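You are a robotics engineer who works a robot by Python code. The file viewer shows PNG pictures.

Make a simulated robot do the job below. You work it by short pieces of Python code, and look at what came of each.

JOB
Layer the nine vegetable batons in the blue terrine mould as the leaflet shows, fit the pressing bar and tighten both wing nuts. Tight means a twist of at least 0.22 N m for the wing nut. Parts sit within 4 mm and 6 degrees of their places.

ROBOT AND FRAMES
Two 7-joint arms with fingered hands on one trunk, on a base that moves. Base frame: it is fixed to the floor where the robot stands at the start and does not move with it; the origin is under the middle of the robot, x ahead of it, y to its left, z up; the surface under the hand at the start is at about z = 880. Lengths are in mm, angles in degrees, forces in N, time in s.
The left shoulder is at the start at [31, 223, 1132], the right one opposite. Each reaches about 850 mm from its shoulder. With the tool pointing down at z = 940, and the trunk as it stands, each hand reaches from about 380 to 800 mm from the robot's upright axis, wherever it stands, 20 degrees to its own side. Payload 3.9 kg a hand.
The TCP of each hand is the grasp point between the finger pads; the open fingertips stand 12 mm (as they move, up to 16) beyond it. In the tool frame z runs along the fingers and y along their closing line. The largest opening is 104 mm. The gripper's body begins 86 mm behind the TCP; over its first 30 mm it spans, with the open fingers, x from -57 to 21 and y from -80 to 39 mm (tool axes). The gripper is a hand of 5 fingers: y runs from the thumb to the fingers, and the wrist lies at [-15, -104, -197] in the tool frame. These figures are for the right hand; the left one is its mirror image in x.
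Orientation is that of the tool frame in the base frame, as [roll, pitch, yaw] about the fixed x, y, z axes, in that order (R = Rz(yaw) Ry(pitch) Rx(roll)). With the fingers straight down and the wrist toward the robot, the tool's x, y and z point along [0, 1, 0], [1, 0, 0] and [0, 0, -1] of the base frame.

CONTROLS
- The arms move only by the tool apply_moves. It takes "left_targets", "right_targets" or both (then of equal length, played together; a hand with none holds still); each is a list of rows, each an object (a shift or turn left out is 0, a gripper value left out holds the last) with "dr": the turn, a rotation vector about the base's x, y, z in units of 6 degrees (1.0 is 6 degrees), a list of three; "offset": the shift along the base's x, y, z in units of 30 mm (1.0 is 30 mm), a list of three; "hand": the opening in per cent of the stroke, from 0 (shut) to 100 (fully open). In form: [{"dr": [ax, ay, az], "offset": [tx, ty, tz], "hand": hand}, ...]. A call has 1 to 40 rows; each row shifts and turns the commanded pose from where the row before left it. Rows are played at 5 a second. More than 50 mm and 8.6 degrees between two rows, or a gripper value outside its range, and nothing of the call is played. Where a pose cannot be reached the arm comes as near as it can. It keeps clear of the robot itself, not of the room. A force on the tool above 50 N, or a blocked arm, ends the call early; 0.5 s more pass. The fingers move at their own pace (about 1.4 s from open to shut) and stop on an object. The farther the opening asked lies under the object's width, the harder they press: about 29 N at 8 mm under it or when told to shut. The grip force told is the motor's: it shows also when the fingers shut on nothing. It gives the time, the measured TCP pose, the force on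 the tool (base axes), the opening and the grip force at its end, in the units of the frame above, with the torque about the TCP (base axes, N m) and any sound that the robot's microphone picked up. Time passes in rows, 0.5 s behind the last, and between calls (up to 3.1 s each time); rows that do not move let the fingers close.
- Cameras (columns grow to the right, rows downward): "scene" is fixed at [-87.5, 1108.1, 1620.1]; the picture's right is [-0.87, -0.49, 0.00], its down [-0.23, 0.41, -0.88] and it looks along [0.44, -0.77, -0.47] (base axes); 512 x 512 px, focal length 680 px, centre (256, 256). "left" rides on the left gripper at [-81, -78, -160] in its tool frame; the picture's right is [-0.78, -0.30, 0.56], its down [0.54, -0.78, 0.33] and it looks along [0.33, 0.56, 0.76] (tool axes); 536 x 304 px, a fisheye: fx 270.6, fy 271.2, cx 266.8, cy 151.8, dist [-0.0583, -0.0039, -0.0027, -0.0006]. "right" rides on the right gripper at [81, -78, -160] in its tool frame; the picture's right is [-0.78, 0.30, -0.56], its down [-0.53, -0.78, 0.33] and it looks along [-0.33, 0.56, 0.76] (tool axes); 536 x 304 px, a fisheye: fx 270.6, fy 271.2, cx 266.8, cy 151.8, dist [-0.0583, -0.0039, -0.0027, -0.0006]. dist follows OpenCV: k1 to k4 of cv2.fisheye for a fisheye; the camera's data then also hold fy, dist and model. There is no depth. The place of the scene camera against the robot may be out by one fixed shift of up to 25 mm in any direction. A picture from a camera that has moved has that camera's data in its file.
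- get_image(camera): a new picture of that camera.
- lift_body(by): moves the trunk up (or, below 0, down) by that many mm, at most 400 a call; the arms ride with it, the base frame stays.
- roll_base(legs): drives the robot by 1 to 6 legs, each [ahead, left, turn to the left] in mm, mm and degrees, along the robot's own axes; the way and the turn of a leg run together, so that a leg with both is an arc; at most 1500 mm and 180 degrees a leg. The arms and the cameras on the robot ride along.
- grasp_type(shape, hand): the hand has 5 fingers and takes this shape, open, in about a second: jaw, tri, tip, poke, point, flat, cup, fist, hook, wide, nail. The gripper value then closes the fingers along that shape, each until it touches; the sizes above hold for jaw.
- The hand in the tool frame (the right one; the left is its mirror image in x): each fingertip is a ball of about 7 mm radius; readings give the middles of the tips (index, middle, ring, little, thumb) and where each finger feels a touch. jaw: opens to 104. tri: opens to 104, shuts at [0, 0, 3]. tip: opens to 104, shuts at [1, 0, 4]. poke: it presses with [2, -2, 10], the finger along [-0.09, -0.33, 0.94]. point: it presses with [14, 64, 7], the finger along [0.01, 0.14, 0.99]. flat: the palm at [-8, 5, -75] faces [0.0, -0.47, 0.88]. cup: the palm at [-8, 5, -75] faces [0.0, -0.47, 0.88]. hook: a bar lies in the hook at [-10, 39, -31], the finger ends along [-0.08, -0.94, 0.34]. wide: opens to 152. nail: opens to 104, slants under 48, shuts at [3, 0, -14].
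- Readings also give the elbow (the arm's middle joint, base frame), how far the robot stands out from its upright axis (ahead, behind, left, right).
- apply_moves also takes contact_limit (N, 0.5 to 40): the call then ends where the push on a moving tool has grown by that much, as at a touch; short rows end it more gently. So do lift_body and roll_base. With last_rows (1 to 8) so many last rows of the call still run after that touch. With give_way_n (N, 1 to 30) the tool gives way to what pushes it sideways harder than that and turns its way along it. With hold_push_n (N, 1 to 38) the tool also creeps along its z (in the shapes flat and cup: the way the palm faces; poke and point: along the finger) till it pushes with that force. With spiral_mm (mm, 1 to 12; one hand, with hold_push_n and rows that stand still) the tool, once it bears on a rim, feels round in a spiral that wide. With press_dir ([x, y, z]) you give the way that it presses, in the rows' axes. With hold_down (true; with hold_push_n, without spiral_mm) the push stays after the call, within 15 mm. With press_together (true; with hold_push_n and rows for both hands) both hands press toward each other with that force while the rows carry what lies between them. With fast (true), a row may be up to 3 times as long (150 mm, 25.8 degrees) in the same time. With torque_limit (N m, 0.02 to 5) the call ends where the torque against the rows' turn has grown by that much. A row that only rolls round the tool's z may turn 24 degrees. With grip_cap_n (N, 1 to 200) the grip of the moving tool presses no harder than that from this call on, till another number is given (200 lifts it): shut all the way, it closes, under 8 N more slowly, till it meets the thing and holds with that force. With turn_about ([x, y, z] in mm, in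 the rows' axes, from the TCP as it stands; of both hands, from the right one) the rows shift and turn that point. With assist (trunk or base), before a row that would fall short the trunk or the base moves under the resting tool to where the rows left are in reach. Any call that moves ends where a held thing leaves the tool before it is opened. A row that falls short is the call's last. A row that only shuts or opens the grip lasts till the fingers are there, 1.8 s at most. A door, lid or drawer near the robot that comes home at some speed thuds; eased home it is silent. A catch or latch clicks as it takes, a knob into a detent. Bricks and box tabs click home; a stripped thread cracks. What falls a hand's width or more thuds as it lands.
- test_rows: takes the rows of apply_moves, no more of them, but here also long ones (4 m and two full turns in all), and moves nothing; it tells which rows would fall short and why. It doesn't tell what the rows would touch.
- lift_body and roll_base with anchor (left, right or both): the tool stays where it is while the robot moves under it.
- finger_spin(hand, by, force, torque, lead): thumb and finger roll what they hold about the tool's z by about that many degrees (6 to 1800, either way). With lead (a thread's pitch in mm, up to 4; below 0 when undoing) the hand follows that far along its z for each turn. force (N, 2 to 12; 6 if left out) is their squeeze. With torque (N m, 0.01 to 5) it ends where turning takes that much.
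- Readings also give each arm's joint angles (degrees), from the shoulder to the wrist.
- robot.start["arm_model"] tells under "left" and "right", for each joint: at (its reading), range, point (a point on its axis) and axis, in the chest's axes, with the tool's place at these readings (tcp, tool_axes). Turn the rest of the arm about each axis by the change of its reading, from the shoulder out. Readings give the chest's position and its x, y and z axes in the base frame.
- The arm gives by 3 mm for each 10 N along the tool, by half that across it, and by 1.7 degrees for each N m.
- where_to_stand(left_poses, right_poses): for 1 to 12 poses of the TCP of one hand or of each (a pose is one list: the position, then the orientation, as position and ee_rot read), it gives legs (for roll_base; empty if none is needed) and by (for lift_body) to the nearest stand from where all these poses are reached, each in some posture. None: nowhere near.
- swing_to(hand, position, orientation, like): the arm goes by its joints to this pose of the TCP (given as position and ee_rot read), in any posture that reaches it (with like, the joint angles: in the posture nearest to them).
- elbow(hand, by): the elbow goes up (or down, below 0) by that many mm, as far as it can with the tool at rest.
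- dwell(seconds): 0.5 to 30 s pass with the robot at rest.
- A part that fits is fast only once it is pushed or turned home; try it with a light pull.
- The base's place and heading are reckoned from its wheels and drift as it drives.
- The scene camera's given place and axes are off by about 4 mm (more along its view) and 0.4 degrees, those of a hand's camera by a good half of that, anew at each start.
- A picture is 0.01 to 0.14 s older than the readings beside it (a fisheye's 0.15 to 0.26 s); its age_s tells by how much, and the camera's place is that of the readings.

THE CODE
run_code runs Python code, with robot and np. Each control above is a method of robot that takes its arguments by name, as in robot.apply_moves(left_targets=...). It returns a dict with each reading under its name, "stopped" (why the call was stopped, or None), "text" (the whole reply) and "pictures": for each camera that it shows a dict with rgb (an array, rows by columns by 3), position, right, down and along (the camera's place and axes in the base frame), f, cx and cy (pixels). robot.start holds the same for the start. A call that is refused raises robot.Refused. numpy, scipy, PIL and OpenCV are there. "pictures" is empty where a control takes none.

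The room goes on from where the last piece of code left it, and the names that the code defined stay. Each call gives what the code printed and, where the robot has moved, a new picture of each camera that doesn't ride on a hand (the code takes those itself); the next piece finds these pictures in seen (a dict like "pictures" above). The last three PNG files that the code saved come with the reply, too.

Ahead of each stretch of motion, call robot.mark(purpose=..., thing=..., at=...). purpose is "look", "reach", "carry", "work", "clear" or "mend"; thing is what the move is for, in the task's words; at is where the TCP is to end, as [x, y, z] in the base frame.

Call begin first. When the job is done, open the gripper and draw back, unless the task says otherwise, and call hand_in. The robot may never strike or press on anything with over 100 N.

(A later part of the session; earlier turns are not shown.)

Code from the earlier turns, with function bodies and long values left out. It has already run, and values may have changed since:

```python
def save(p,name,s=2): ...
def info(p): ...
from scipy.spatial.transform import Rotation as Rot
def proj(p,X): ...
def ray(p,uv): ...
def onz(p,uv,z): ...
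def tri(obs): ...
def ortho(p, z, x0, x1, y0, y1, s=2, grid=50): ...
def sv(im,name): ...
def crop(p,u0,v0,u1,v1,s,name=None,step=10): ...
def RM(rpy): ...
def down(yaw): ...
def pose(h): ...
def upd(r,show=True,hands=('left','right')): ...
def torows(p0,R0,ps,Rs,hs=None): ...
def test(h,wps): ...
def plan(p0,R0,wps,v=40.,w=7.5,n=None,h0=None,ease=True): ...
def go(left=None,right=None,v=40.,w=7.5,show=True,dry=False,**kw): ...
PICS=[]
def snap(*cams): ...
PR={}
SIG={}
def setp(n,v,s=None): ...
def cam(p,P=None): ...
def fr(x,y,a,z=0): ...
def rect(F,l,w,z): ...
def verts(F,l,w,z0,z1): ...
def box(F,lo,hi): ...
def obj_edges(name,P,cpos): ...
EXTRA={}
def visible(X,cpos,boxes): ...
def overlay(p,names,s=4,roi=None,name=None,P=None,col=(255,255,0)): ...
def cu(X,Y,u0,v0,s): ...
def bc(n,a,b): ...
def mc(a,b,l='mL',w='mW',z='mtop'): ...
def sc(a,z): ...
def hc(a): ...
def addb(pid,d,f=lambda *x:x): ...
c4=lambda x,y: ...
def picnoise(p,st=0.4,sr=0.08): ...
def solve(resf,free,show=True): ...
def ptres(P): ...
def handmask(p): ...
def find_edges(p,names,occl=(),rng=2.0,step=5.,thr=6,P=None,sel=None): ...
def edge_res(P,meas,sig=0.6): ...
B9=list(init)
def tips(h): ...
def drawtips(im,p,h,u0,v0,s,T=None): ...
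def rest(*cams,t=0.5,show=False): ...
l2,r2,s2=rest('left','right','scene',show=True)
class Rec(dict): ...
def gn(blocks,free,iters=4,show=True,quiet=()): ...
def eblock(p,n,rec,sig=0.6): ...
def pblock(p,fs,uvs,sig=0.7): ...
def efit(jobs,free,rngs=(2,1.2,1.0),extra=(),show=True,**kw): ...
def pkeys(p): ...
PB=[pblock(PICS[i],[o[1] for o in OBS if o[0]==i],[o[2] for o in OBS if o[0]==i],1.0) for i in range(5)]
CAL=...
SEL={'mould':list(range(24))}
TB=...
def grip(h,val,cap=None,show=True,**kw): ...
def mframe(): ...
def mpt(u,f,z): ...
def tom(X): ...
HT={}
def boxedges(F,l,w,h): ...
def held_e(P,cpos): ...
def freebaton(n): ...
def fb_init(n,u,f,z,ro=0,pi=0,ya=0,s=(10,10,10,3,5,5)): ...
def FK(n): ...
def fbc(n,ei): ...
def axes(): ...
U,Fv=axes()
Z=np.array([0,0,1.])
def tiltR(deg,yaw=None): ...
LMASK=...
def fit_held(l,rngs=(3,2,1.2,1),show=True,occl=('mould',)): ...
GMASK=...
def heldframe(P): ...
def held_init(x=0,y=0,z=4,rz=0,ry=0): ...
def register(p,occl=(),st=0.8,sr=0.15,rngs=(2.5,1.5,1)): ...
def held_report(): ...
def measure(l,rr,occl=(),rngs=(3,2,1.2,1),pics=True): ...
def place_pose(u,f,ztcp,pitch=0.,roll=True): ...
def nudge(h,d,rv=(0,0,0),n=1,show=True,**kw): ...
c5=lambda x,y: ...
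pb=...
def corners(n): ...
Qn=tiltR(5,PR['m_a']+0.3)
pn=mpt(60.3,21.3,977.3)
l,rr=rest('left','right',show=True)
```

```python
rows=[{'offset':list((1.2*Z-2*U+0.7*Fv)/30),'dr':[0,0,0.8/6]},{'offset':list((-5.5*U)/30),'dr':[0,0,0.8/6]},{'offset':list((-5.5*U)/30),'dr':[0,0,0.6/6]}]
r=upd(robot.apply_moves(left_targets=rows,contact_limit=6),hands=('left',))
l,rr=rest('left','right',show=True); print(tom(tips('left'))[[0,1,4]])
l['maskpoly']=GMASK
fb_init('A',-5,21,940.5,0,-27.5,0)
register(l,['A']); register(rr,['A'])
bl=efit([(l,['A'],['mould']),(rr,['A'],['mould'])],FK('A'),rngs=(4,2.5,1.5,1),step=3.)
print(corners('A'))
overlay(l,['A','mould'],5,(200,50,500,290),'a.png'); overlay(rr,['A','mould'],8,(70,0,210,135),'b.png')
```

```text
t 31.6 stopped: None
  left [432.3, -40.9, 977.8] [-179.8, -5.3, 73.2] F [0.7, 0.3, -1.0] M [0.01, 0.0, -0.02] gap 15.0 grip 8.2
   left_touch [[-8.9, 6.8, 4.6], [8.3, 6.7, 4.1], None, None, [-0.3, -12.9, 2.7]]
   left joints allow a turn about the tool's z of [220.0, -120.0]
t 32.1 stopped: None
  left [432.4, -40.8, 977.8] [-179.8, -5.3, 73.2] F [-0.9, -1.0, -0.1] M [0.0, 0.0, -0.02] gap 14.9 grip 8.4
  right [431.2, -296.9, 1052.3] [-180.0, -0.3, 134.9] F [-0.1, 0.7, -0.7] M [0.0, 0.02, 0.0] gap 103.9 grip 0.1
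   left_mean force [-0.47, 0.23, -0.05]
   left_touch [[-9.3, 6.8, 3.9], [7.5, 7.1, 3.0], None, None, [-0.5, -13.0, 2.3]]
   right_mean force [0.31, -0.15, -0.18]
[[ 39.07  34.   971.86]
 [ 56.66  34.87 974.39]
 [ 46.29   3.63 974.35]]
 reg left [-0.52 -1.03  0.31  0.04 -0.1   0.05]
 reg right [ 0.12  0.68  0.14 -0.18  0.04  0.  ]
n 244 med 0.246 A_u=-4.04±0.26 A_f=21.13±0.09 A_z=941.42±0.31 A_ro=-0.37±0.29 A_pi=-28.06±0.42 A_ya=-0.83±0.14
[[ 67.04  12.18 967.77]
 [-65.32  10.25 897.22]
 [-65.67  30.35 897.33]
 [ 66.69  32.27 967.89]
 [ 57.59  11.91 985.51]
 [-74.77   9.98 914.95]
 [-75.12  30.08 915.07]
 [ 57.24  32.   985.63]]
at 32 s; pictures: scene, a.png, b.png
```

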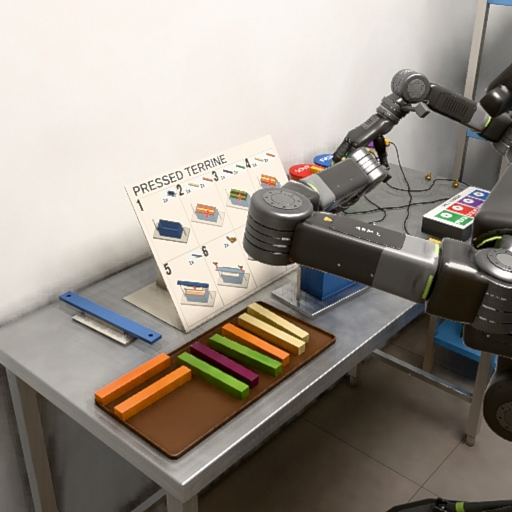

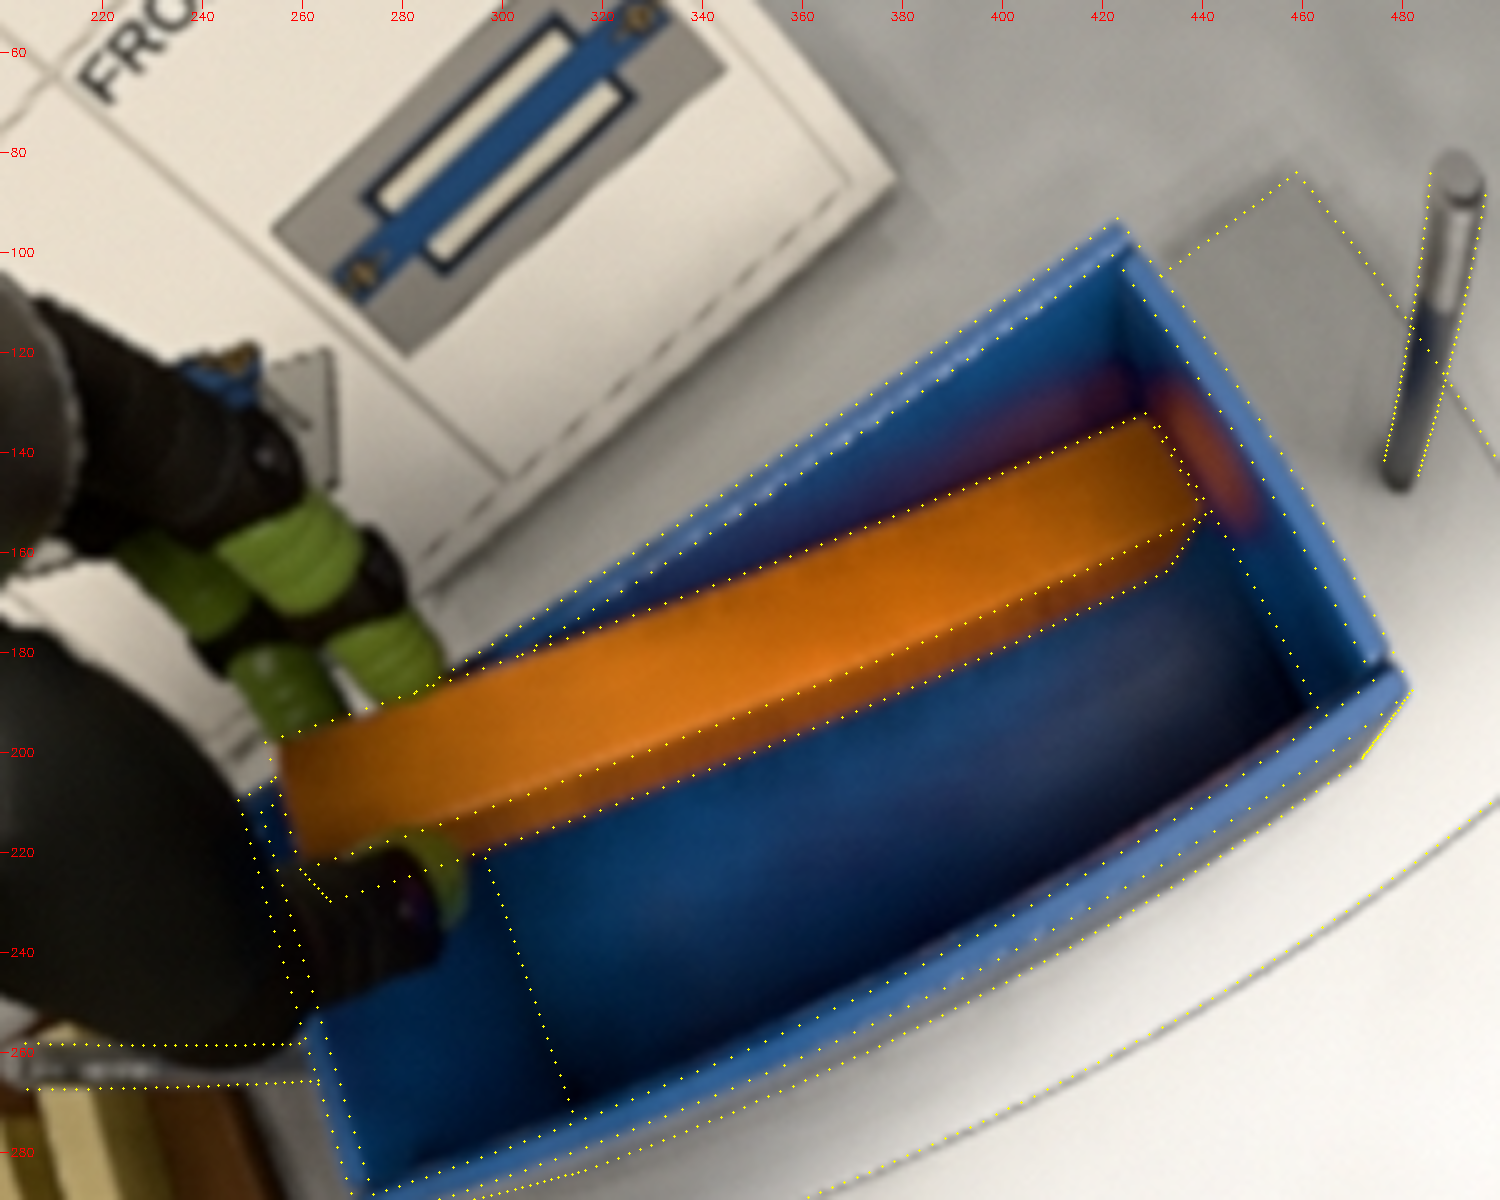

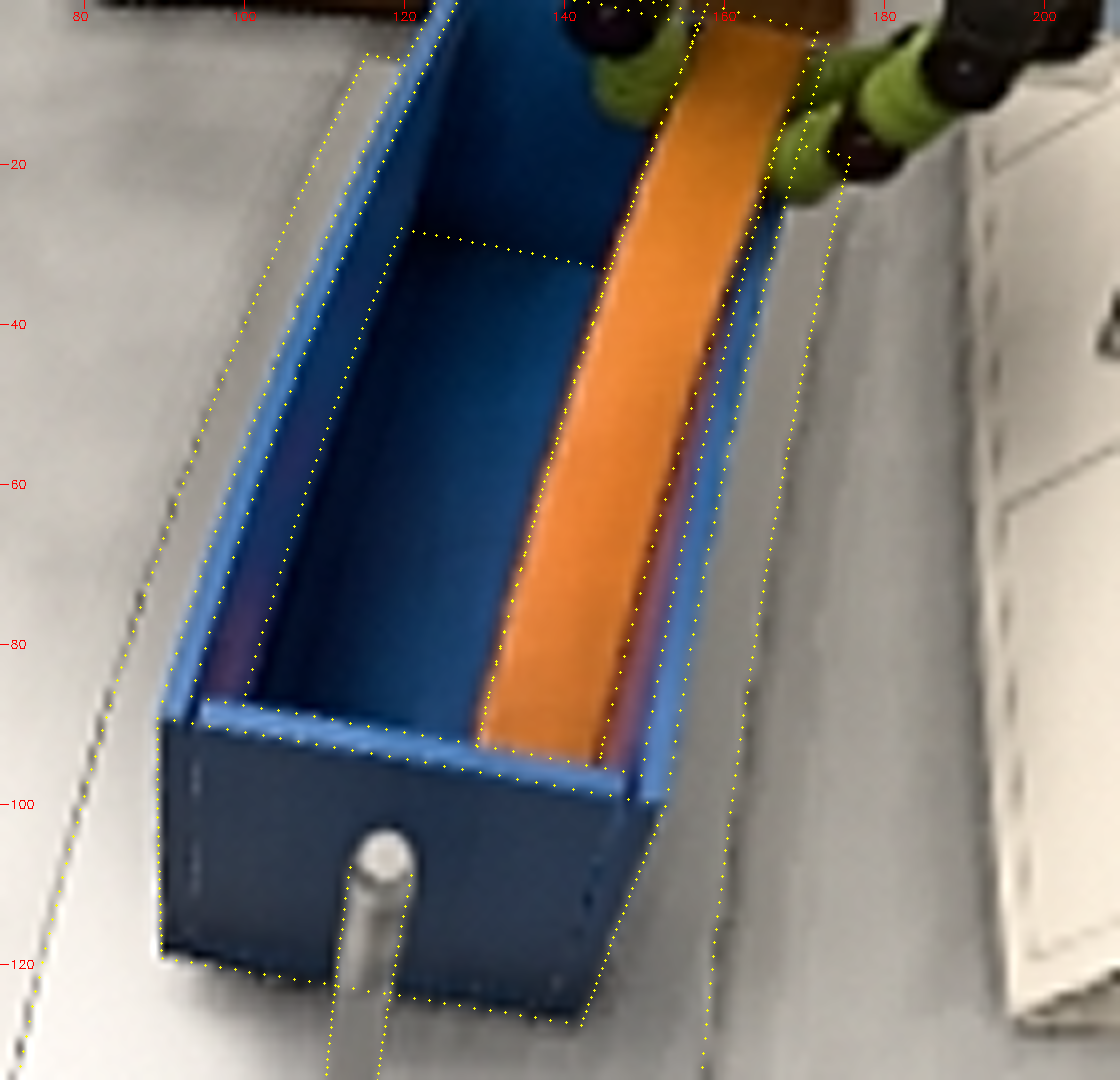

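```python
rows=[{'offset':list((-3.2*U)/30),'dr':[0,0,1.1/6]}]
r=upd(robot.apply_moves(left_targets=rows,contact_limit=4),hands=('left',))
robot.mark(purpose='clear',thing='orange baton',at=list(pose('left')[0]))
r=grip('left',32)
l,rr=rest('left','right',show=True)
fb_init('A',0,21.5,907,s=(3,3,3,2,2,2))
l['maskpoly']=LMASK
register(l,['A']); register(rr,['A'])
overlay(l,['A','mould'],5,(200,50,500,290),'a.png'); overlay(rr,['A','mould'],8,(70,0,210,135),'b.png')
```

```text
t 32.8 stopped: None
  left [429.5, -42.6, 978.9] [-179.9, -5.2, 74.3] F [0.9, 2.7, 0.7] M [0.01, -0.01, -0.02] gap 15.0 grip 7.7
   left_touch [[-8.7, 6.0, 4.5], [8.0, 6.7, 2.6], None, None, [0.1, -12.7, 2.1]]
   left joints allow a turn about the tool's z of [220.0, -120.0]
t 34.4 stopped: None
  left [429.9, -43.5, 977.4] [-179.8, -5.1, 74.2] F [-0.3, 0.1, -0.4] M [-0.01, 0.01, 0.01] gap 32.8 grip 0.0
   left_mean force [0.13, 0.83, 0.09]
   right_mean force [-0.13, 0.04, 0.05]
   left joints allow a turn about the tool's z of [220.0, -120.0]
  tips [[-8.8, 23.9, 3.8], [7.9, 24.3, 3.6], [24.5, -6.8, -56.7], [36.1, -8.5, -63.6], [-0.2, -25.0, 3.0]]
t 34.9 stopped: None
  left [430.0, -43.4, 977.4] [-179.8, -5.1, 74.2] F [0.1, 0.4, 0.4] M [0.02, 0.02, 0.01] gap 33.0 grip 0.1
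  right [431.3, -296.8, 1052.3] [-180.0, -0.3, 134.9] F [0.2, -0.1, -0.4] M [-0.01, -0.01, 0.01] gap 103.9 grip 0.1
   left_mean force [-0.02, 0.12, -0.29]
   right_mean force [0.14, -0.26, -0.31]
 reg left [ 0.17 -0.17 -0.13  0.01 -0.01  0.04]
 reg right [ 0.28  0.9  -0.04 -0.16  0.04 -0.  ]
at 35 s; pictures: scene, a.png, b.png
```

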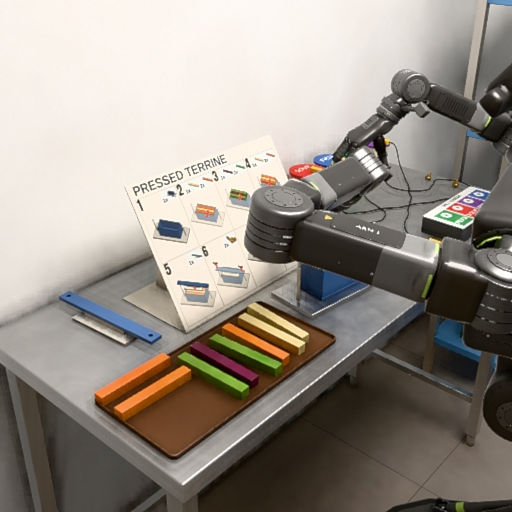

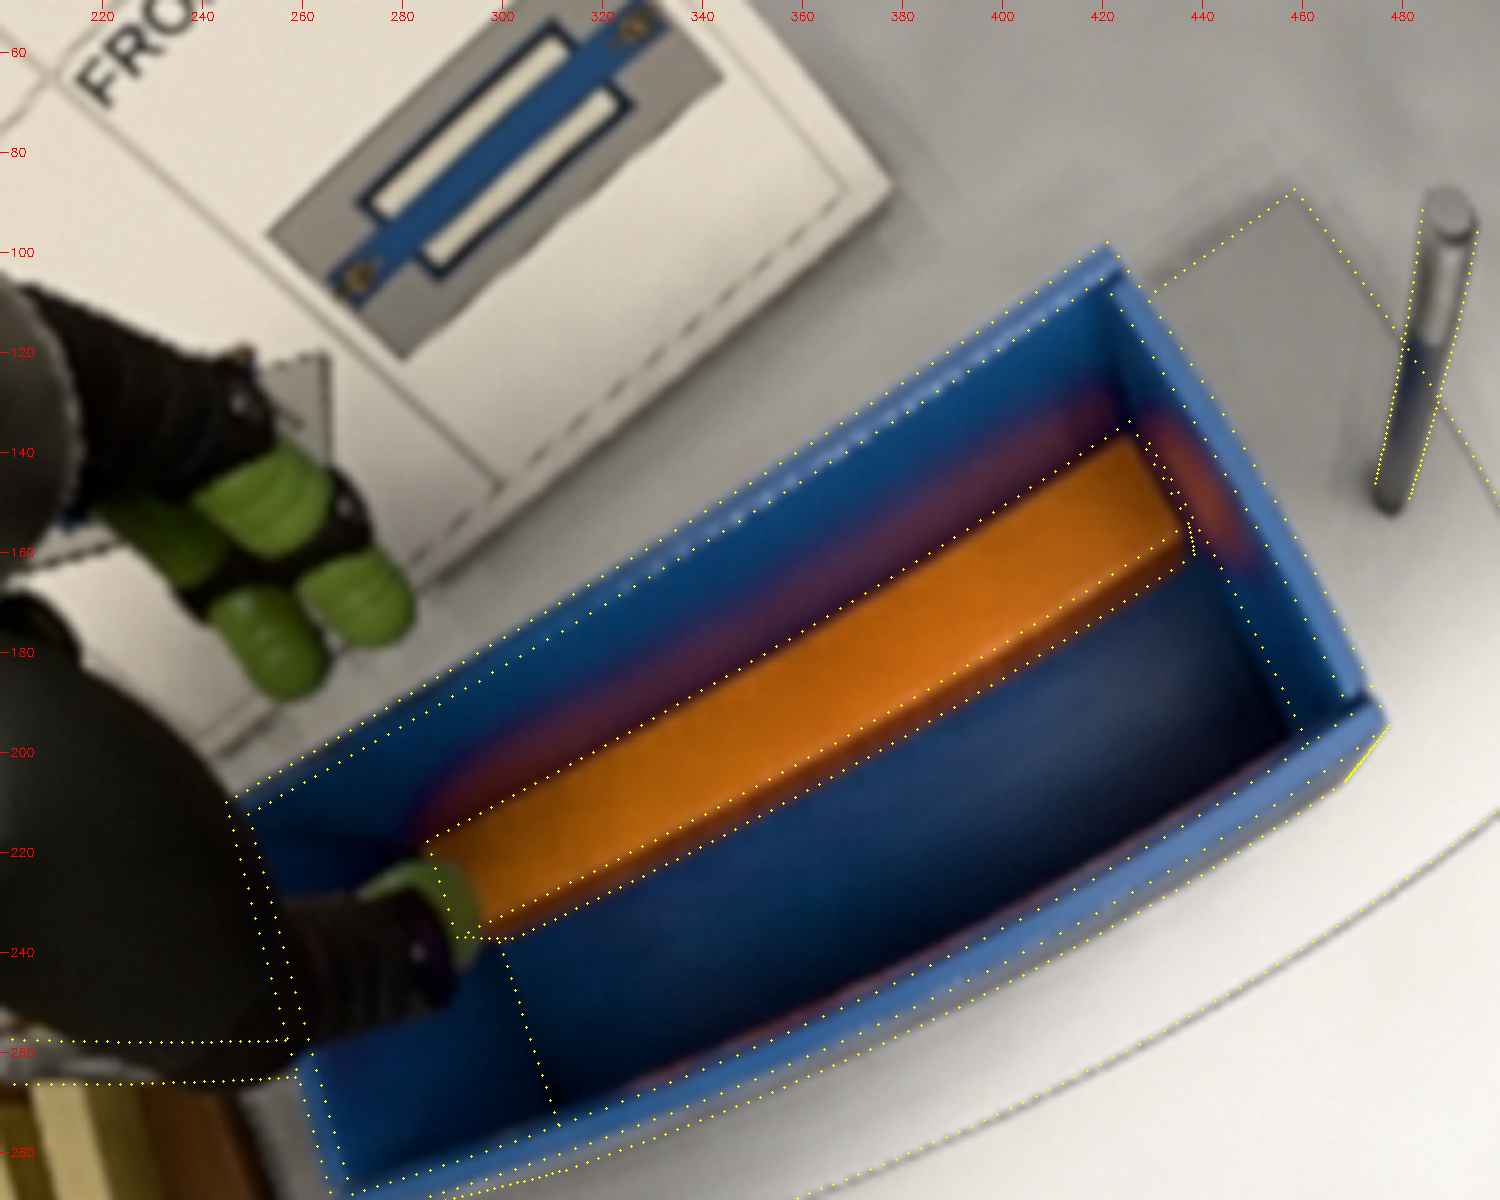

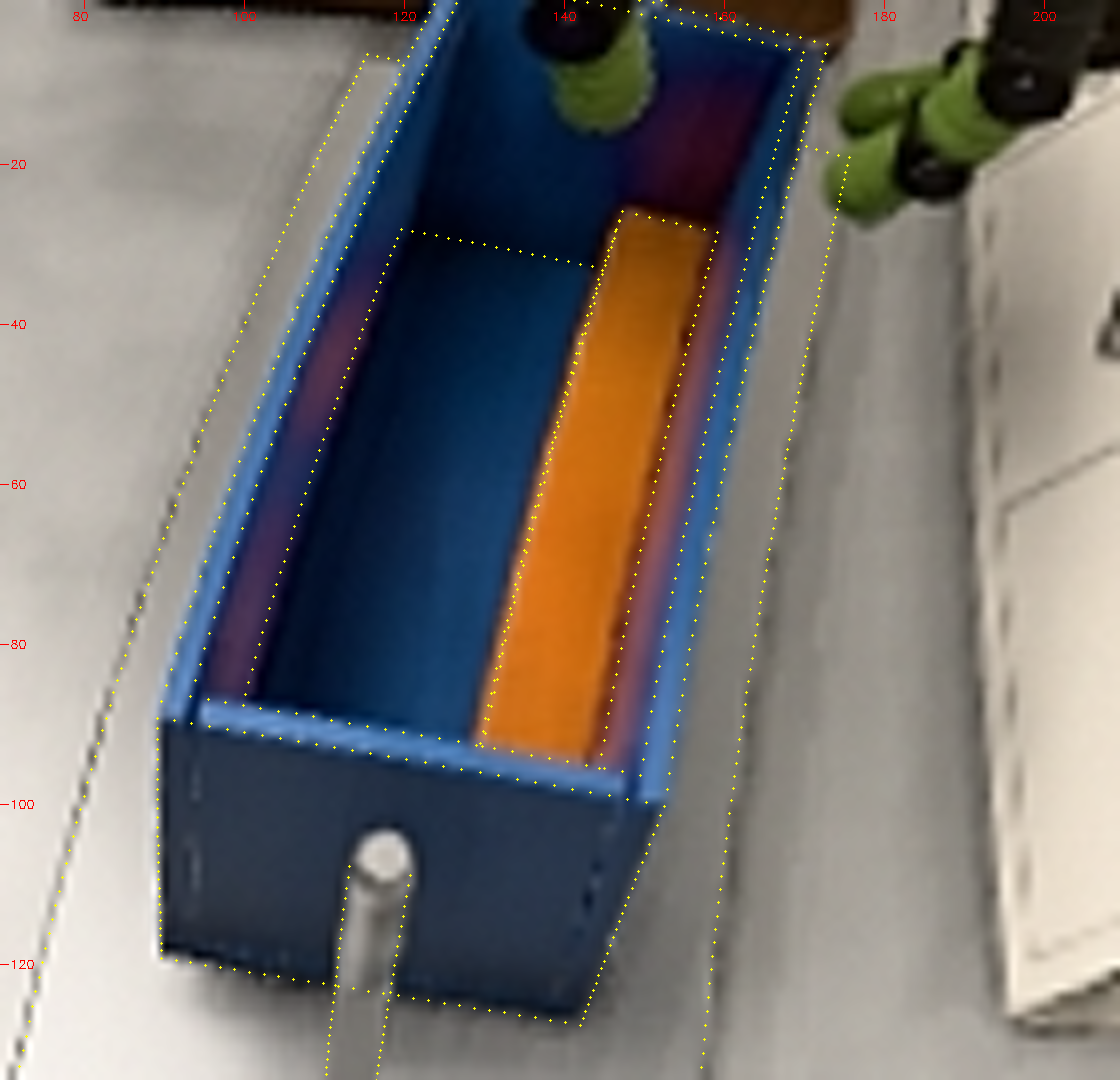

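```python
def settled(n,ps,occl=(),rngs=(2.5,1.5,1)):
    efit([(p,[n],['mould']+list(occl)) for p in ps],FK(n),rngs=rngs,step=3.,sel={n:[4,5,6,7]})
    c=corners(n); print(n,'top corners\n',c[4:])
fb_init('A',1,21.5,907,s=(3,3,2,1,1,2))
settled('A',[l,rr])
for b,yaw in(('G1',170),('P',168.4),('G2',172.8),('O4',168.2),('Y1',168.2)):
    x,y=PR[b+'_x'],PR[b+'_y']
    test('left',[(mpt(40,10,1040),down(80)),([x,y,1000],down(yaw)),([x,y,897],down(yaw))])
```

```text
n 180 med 0.166 A_u=1.59±0.21 A_f=19.94±0.19 A_z=908.07±0.42 A_ro=1.86±0.72 A_pi=0.88±0.44 A_ya=-0.60±0.14
A top corners
 [[ 76.84  11.01 917.29]
 [-73.13   9.44 919.6 ]
 [-73.35  29.53 918.95]
 [ 76.62  31.1  916.63]]
left every row is in reach
left fingertips at the last pose, as now bent (base frame): [[461.0, 353.0, 893.0], [445.0, 355.0, 893.0], [423.0, 328.0, 953.0], [411.0, 329.0, 959.0], [445.0, 306.0, 894.0]]
left every row is in reach
left fingertips at the last pose, as now bent (base frame): [[461.0, 316.0, 893.0], [445.0, 319.0, 893.0], [422.0, 292.0, 953.0], [410.0, 293.0, 959.0], [443.0, 270.0, 894.0]]
left every row is in reach
left fingertips at the last pose, as now bent (base frame): [[440.0, 274.0, 893.0], [425.0, 276.0, 893.0], [404.0, 247.0, 953.0], [392.0, 247.0, 959.0], [427.0, 226.0, 894.0]]
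left every row is in reach
left fingertips at the last pose, as now bent (base frame): [[443.0, 237.0, 893.0], [427.0, 240.0, 893.0], [404.0, 213.0, 953.0], [392.0, 214.0, 959.0], [425.0, 190.0, 894.0]]
left every row is in reach
left fingertips at the last pose, as now bent (base frame): [[434.0, 191.0, 893.0], [418.0, 194.0, 893.0], [395.0, 167.0, 953.0], [383.0, 168.0, 959.0], [416.0, 144.0, 894.0]]
at 35 s; pictures: scene
```

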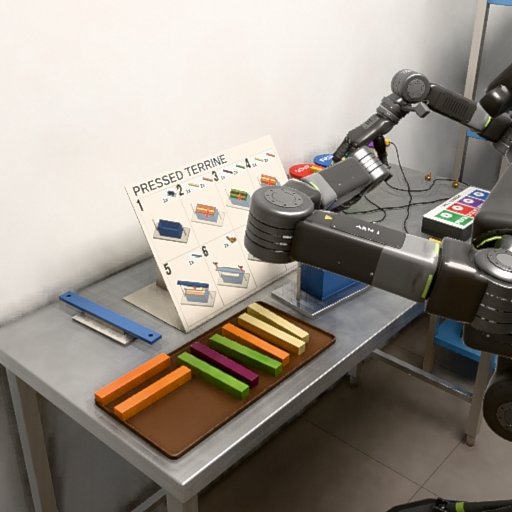

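```python
LF=[tri([(cam(PICS[0]),(185.5,332.5)),(cam(PICS[1]),(387.7,172.4)),(cam(PICS[2]),(70,81.5))])[0],
    tri([(cam(PICS[0]),(124,186.5)),(cam(PICS[1]),(307,14.5))])[0],
    tri([(cam(PICS[2]),(208.5,222.5)),(cam(PICS[4]),(197.5,127.5))])[0],
    tri([(cam(PICS[5]),(270,134.5)),(cam(PICS[4]),(409,51))])[0]]
print(np.array(LF))
def pickpose(b,yaw,s=55,dy=0,z=899):
    Q=down(yaw); p=np.array([PR[b+'_x'],PR[b+'_y'],z])+Q.apply([s,dy,0]); return p,Q
g,Qg=pickpose('Y2',PR['Y2_a'],55,1.2); print(g)
p0,Q0=pose('left')
robot.mark(purpose='reach',thing='yellow baton',at=list(g))
wps=[(p0+[0,3,38],down(66)),([455,40,1030],down(25)),(g+[0,0,75],down(-10),27),(g+[0,0,32],Qg,27)]
go(left=wps,dry=True)
r=go(left=wps)
l,s=rest('left','scene',show=True)
B8=[b for b in B9 if b!='O3']
sv(drawtips(overlay(l,B8,4,(170,0,536,304)),l,'left',170,0,4),'a.png')
```

```text
[[ 569.86  234.56  883.63]
 [ 719.68  201.95 1142.83]
 [ 485.17 -176.31  886.4 ]
 [ 629.98 -207.06 1143.47]]
[479.02 114.62 899.  ]
14 every row is in reach
left fingertips at the last pose, as now bent (base frame): [[464.0, 94.0, 927.0], [480.0, 89.0, 927.0], [505.0, 114.0, 987.0], [517.0, 111.0, 993.0], [486.0, 138.0, 928.0]]
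t 38.2 stopped: None
  left [478.7, 114.5, 931.4] [179.9, -0.1, -17.2] F [-0.5, -0.6, -0.6] M [-0.01, -0.02, 0.0] gap 28.9 grip 0.1
   left joints allow a turn about the tool's z of [120.0, -240.0]
t 38.7 stopped: None
  left [478.9, 114.5, 931.3] [179.9, -0.2, -17.1] F [-0.4, 0.3, 0.3] M [0.0, -0.01, -0.01] gap 28.9 grip 0.0
  right [431.4, -296.7, 1052.3] [-180.0, -0.3, 134.9] F [-0.7, 0.1, 0.2] M [0.02, 0.01, -0.02] gap 103.9 grip 0.0
   left_mean force [-0.56, 0.24, 0.03]
   right_mean force [0.16, -0.15, -0.14]
at 39 s; pictures: scene, a.png
```

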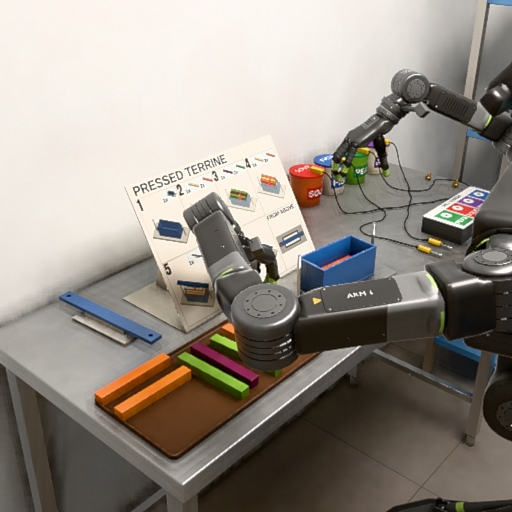

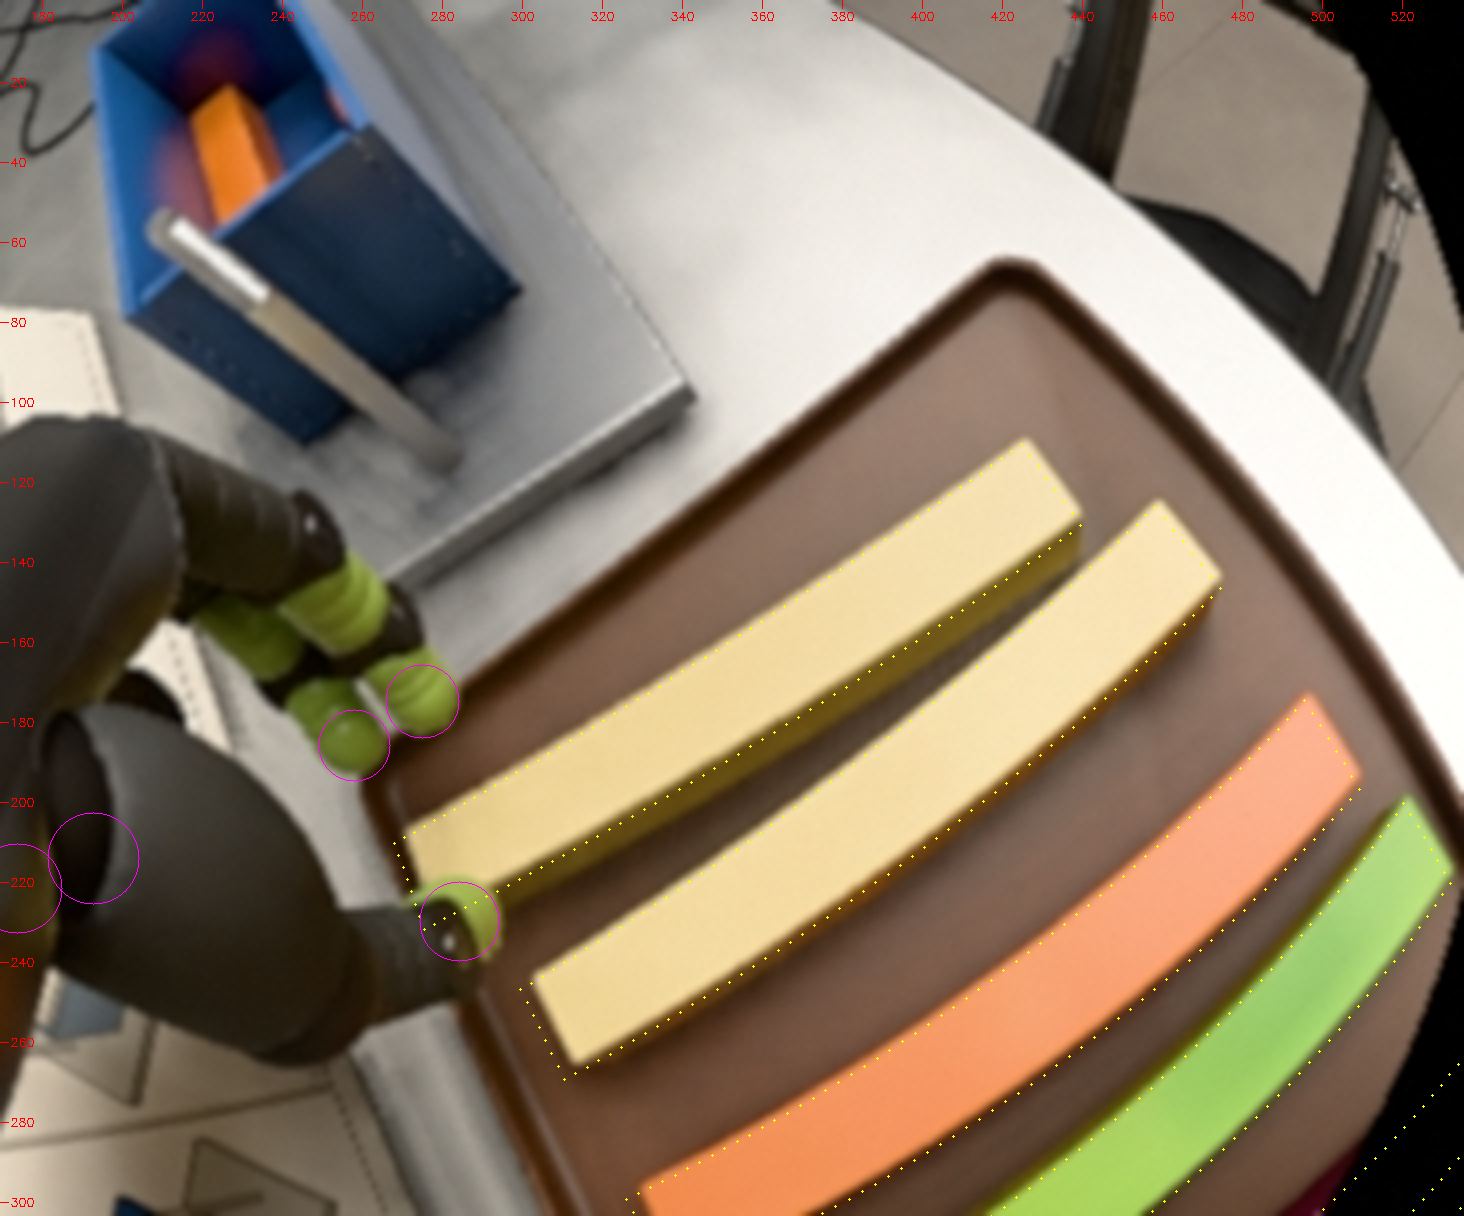

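```python
l['maskpoly']=LMASK
def corr(l):
    qa=cam(l); qb=cam(dict(l,id=-1))
    Aa=np.stack([qa['right'],qa['down'],qa['along']],1); Ab=np.stack([qb['right'],qb['down'],qb['along']],1); D=Rot.from_matrix(Aa@Ab.T)
    p,Q=l['tcp']; return qa['position']+D.apply(p-qb['position'])-p,D.as_rotvec(degrees=True)
picnoise(l,1.5,0.2)
efit([(l,['Y1','Y2','O4','G2'])],pkeys(l),rngs=(5,3,2,1),show=False); print(corr(l))
picnoise2=lambda p,st,sr:[SIG.__setitem__(k,(0,st if '_t' in k else sr)) for k in pkeys(p)]
picnoise2(l,0.7,0.12)
lm=[p for p in PICS if p['cam']=='left' and f"p{p['id']}_t0" in PR and p['id']>14 and p is not l]
print([p['id'] for p in lm])
for p in (PICS[1],PICS[2],l2,r2): picnoise2(p,0.7,0.12)
CAL2=CAL+[(l,['Y1','Y2','O4','G2','mould']),(lm[-1],['mould'],['A']),(lm[1],['mould']),(lm[0],['mould'])]
free=[k for k in PR if (k.startswith(('left_','right_','scene_','m_','B_')) or k[:2] in('O1','O2','O3','O4','G1','G2','P_','Y1','Y2') or k in('bL','bW','btop','mL','mW','mt','mtop','pz','pL','pW','sD','stop','sr','BL','BW','Btop','BT','WL','WW','Wtop'))]+sum([pkeys(j[0]) for j in CAL2 if j[0]['cam']!='scene'],[])
old=dict(PR)
bl=efit(CAL2,free,rngs=(1.2,1.0),extra=PB+TB,sel=SEL)
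for j in CAL2:
    if j[0]['cam']!='scene': print(j[0]['id'],*corr(j[0]))
sv(drawtips(overlay(l,B8+['mould'],4,(170,0,536,304)),l,'left',170,0,4),'a.png')
```

```text
(array([2.69, 0.94, 0.63]), array([-0.03, -0.05,  0.2 ]))
[15, 18, 22, 24, 26, 28, 30, 32, 34, 36]
n 6215 med 0.122 left_t0=-0.76±0.48 left_r0=-0.14±0.07 left_t1=-0.81±0.51 left_r1=-0.03±0.06 left_t2=1.25±0.64 left_r2=-0.06±0.07 right_t0=2.91±0.81 right_r0=-0.39±0.09 right_t1=2.61±0.71 right_r1=-0.20±0.09 right_t2=0.35±0.86 right_r2=0.02±0.10 scene_t0=-15.72±1.74 scene_r0=-0.32±0.06 scene_t1=-11.28±1.43 scene_r1=0.42±0.08 scene_t2=-3.34±1.76 scene_r2=-0.31±0.05 O1_x=558.95±0.48 O1_y=404.74±0.41 O1_a=78.10±0.13 O2_x=506.71±0.45 O2_y=416.72±0.40 O2_a=77.10±0.12 O3_x=459.23±0.44 O3_y=425.57±0.40 O3_a=82.69±0.12 G1_x=448.06±0.42 G1_y=330.68±0.33 G1_a=-10.05±0.09 P_x=447.46±0.42 P_y=294.67±0.33 P_a=-11.80±0.11 G2_x=428.72±0.40 G2_y=251.21±0.34 G2_a=-7.39±0.10 O4_x=429.29±0.41 O4_y=215.01±0.35 O4_a=-11.93±0.10 Y1_x=420.23±0.41 Y1_y=168.97±0.37 Y1_a=-11.97±0.10 Y2_x=425.80±0.42 Y2_y=132.37±0.39 Y2_a=-17.54±0.11 bL=149.81±0.22 bW=20.01±0.05 btop=904.41±0.59 m_x=393.99±0.49 m_y=-77.47±0.50 m_a=71.05±0.07 mL=164.24±0.22 mW=74.44±0.11 mt=3.97±0.04 mtop=964.50±0.62 pz=893.00±0.64 pL=269.47±0.36 pW=117.36±0.17 sD=114.59±0.16 stop=996.94±1.27 sr=3.76±0.04 B_x=714.26±0.66 B_y=287.68±0.44 B_a=-7.29±0.08 BL=259.44±0.71 BW=27.41±0.12 Btop=908.25±0.64 BT=6.58±0.24 WL=148.78±0.62 WW=58.68±0.20 Wtop=887.92±0.67
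1 [-0.51  0.34  0.05] [0.05 0.07 0.04]
2 [-0.42 -0.87 -0.38] [-0.06  0.04  0.01]
3 [ 0.76 -0.38 -0.63] [-0.22  0.12  0.02]
4 [-0.06  0.17  0.27] [-0.01  0.04 -0.07]
10 [ 0.67 -0.52 -0.19] [-0.07 -0.02 -0.11]
11 [-0.27  0.23  0.24] [ 0.01  0.08 -0.03]
38 [0.9  0.34 1.07] [-0.1  -0.09  0.07]
36 [-0.56 -0.28  0.35] [-0.05  0.08 -0.02]
18 [ 0.92 -0.24  0.16] [-0.   -0.16 -0.16]
15 [-0.18 -0.16 -0.92] [0.01 0.12 0.07]
at 39 s; pictures: a.png
```

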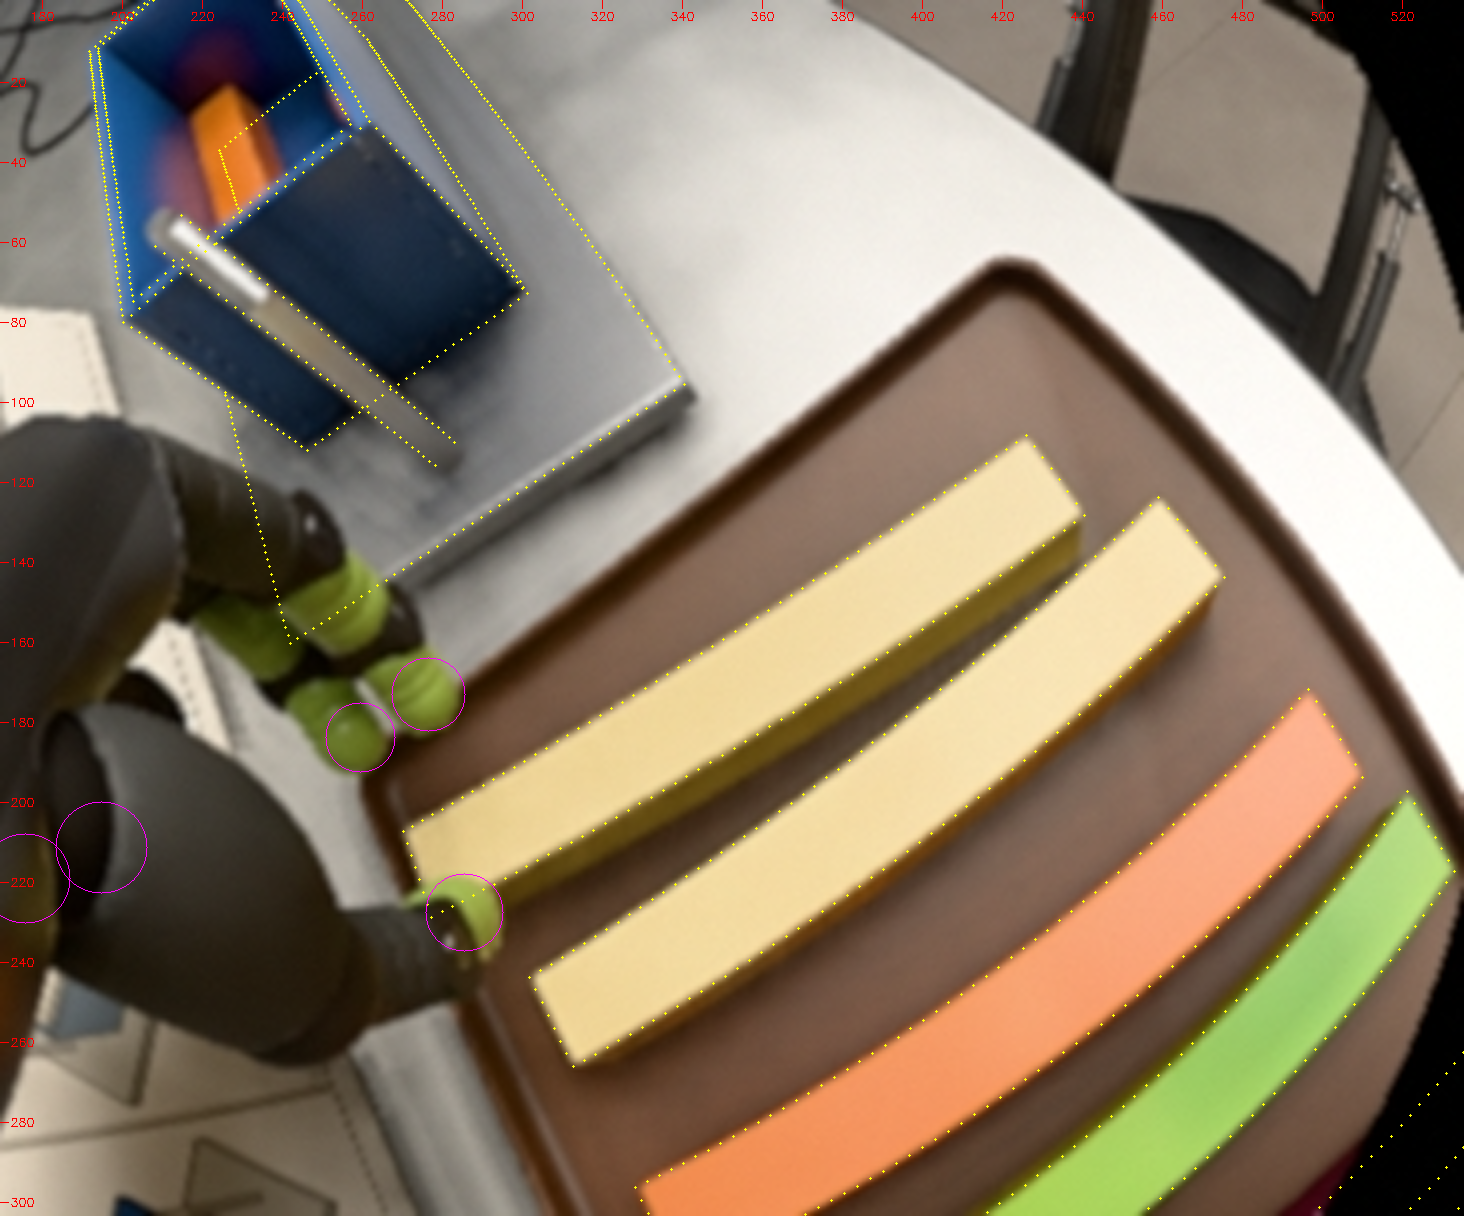

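```python
U,Fv=axes()
g,Qg=pickpose('Y2',PR['Y2_a'],54,1.0,899.5); g=g-corr(l)[0]*0.7; print(g)
r=go(left=[(g,Qg)],v=16,contact_limit=5)
r=grip('left',0,15)
p0,Q0=pose('left')
robot.mark(purpose='carry',thing='yellow baton',at=list(mpt(40,0,968)))
r=go(left=[(p0+[0,0,35],Q0)],v=20)
l=rest('left',show=True)
held_init(-54,0.5,4.5,0,3); HT['tcp']=l['tcp']; l['maskpoly']=GMASK
fit_held(l,occl=())
overlay(l,['held'],4,(170,0,536,304),'a.png')
```

```text
[476.36 114.9  898.75]
t 40.5 stopped: None
  left [475.4, 114.4, 899.7] [-180.0, 0.1, -17.7] F [0.5, 0.0, -0.5] M [0.0, 0.01, -0.01] gap 28.9 grip 0.1
   left joints allow a turn about the tool's z of [120.0, -210.0]
t 42.0 stopped: None
  left [475.4, 114.4, 899.6] [-180.0, 0.1, -17.7] F [0.1, 0.6, 0.2] M [0.01, 0.0, -0.02] gap 15.9 grip 15.4
   left_mean force [-0.21, 0.01, 0.06]
   left_touch [[-7.8, 8.7, 4.0], [9.2, 9.1, 4.0], None, None, [0.6, -10.5, 2.6]]
   right_mean force [0.04, -0.21, 0.22]
   left joints allow a turn about the tool's z of [120.0, -210.0]
  tips [[-8.2, 15.2, 3.7], [8.8, 13.6, 4.1], [25.1, -6.7, -62.5], [36.2, -8.1, -67.3], [-0.5, -16.0, 3.0]]
t 43.1 stopped: None
  left [476.1, 114.9, 933.7] [179.9, 0.1, -17.7] F [-0.4, -0.3, -1.3] M [-0.04, -0.02, -0.05] gap 15.8 grip 15.1
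   left_touch [[-7.6, 8.6, 5.0], [9.2, 9.1, 4.8], None, None, [0.3, -11.8, 2.5]]
   left joints allow a turn about the tool's z of [120.0, -240.0]
t 43.6 stopped: None
  left [476.3, 115.0, 933.4] [-180.0, 0.1, -17.7] F [-0.4, 0.8, -1.5] M [-0.04, -0.02, 0.0] gap 15.8 grip 14.6
  right [431.3, -296.6, 1052.4] [-180.0, -0.3, 134.9] F [0.0, -0.1, -0.8] M [0.02, -0.03, -0.02] gap 103.9 grip 0.1
   left_mean force [-0.11, 0.23, -0.97]
   left_touch [[-7.8, 9.2, 4.4], [9.0, 9.2, 3.6], None, None, [0.6, -11.4, 2.9]]
   right_mean force [-0.09, 0.3, -0.11]
n 134 med 0.1 h_x=-56.11±0.36 h_y=0.43±0.29 h_z=5.66±0.64 h_rx=0.74±0.29 h_ry=4.80±0.58 h_rz=-1.41±0.27
at 44 s; pictures: scene, a.png
```

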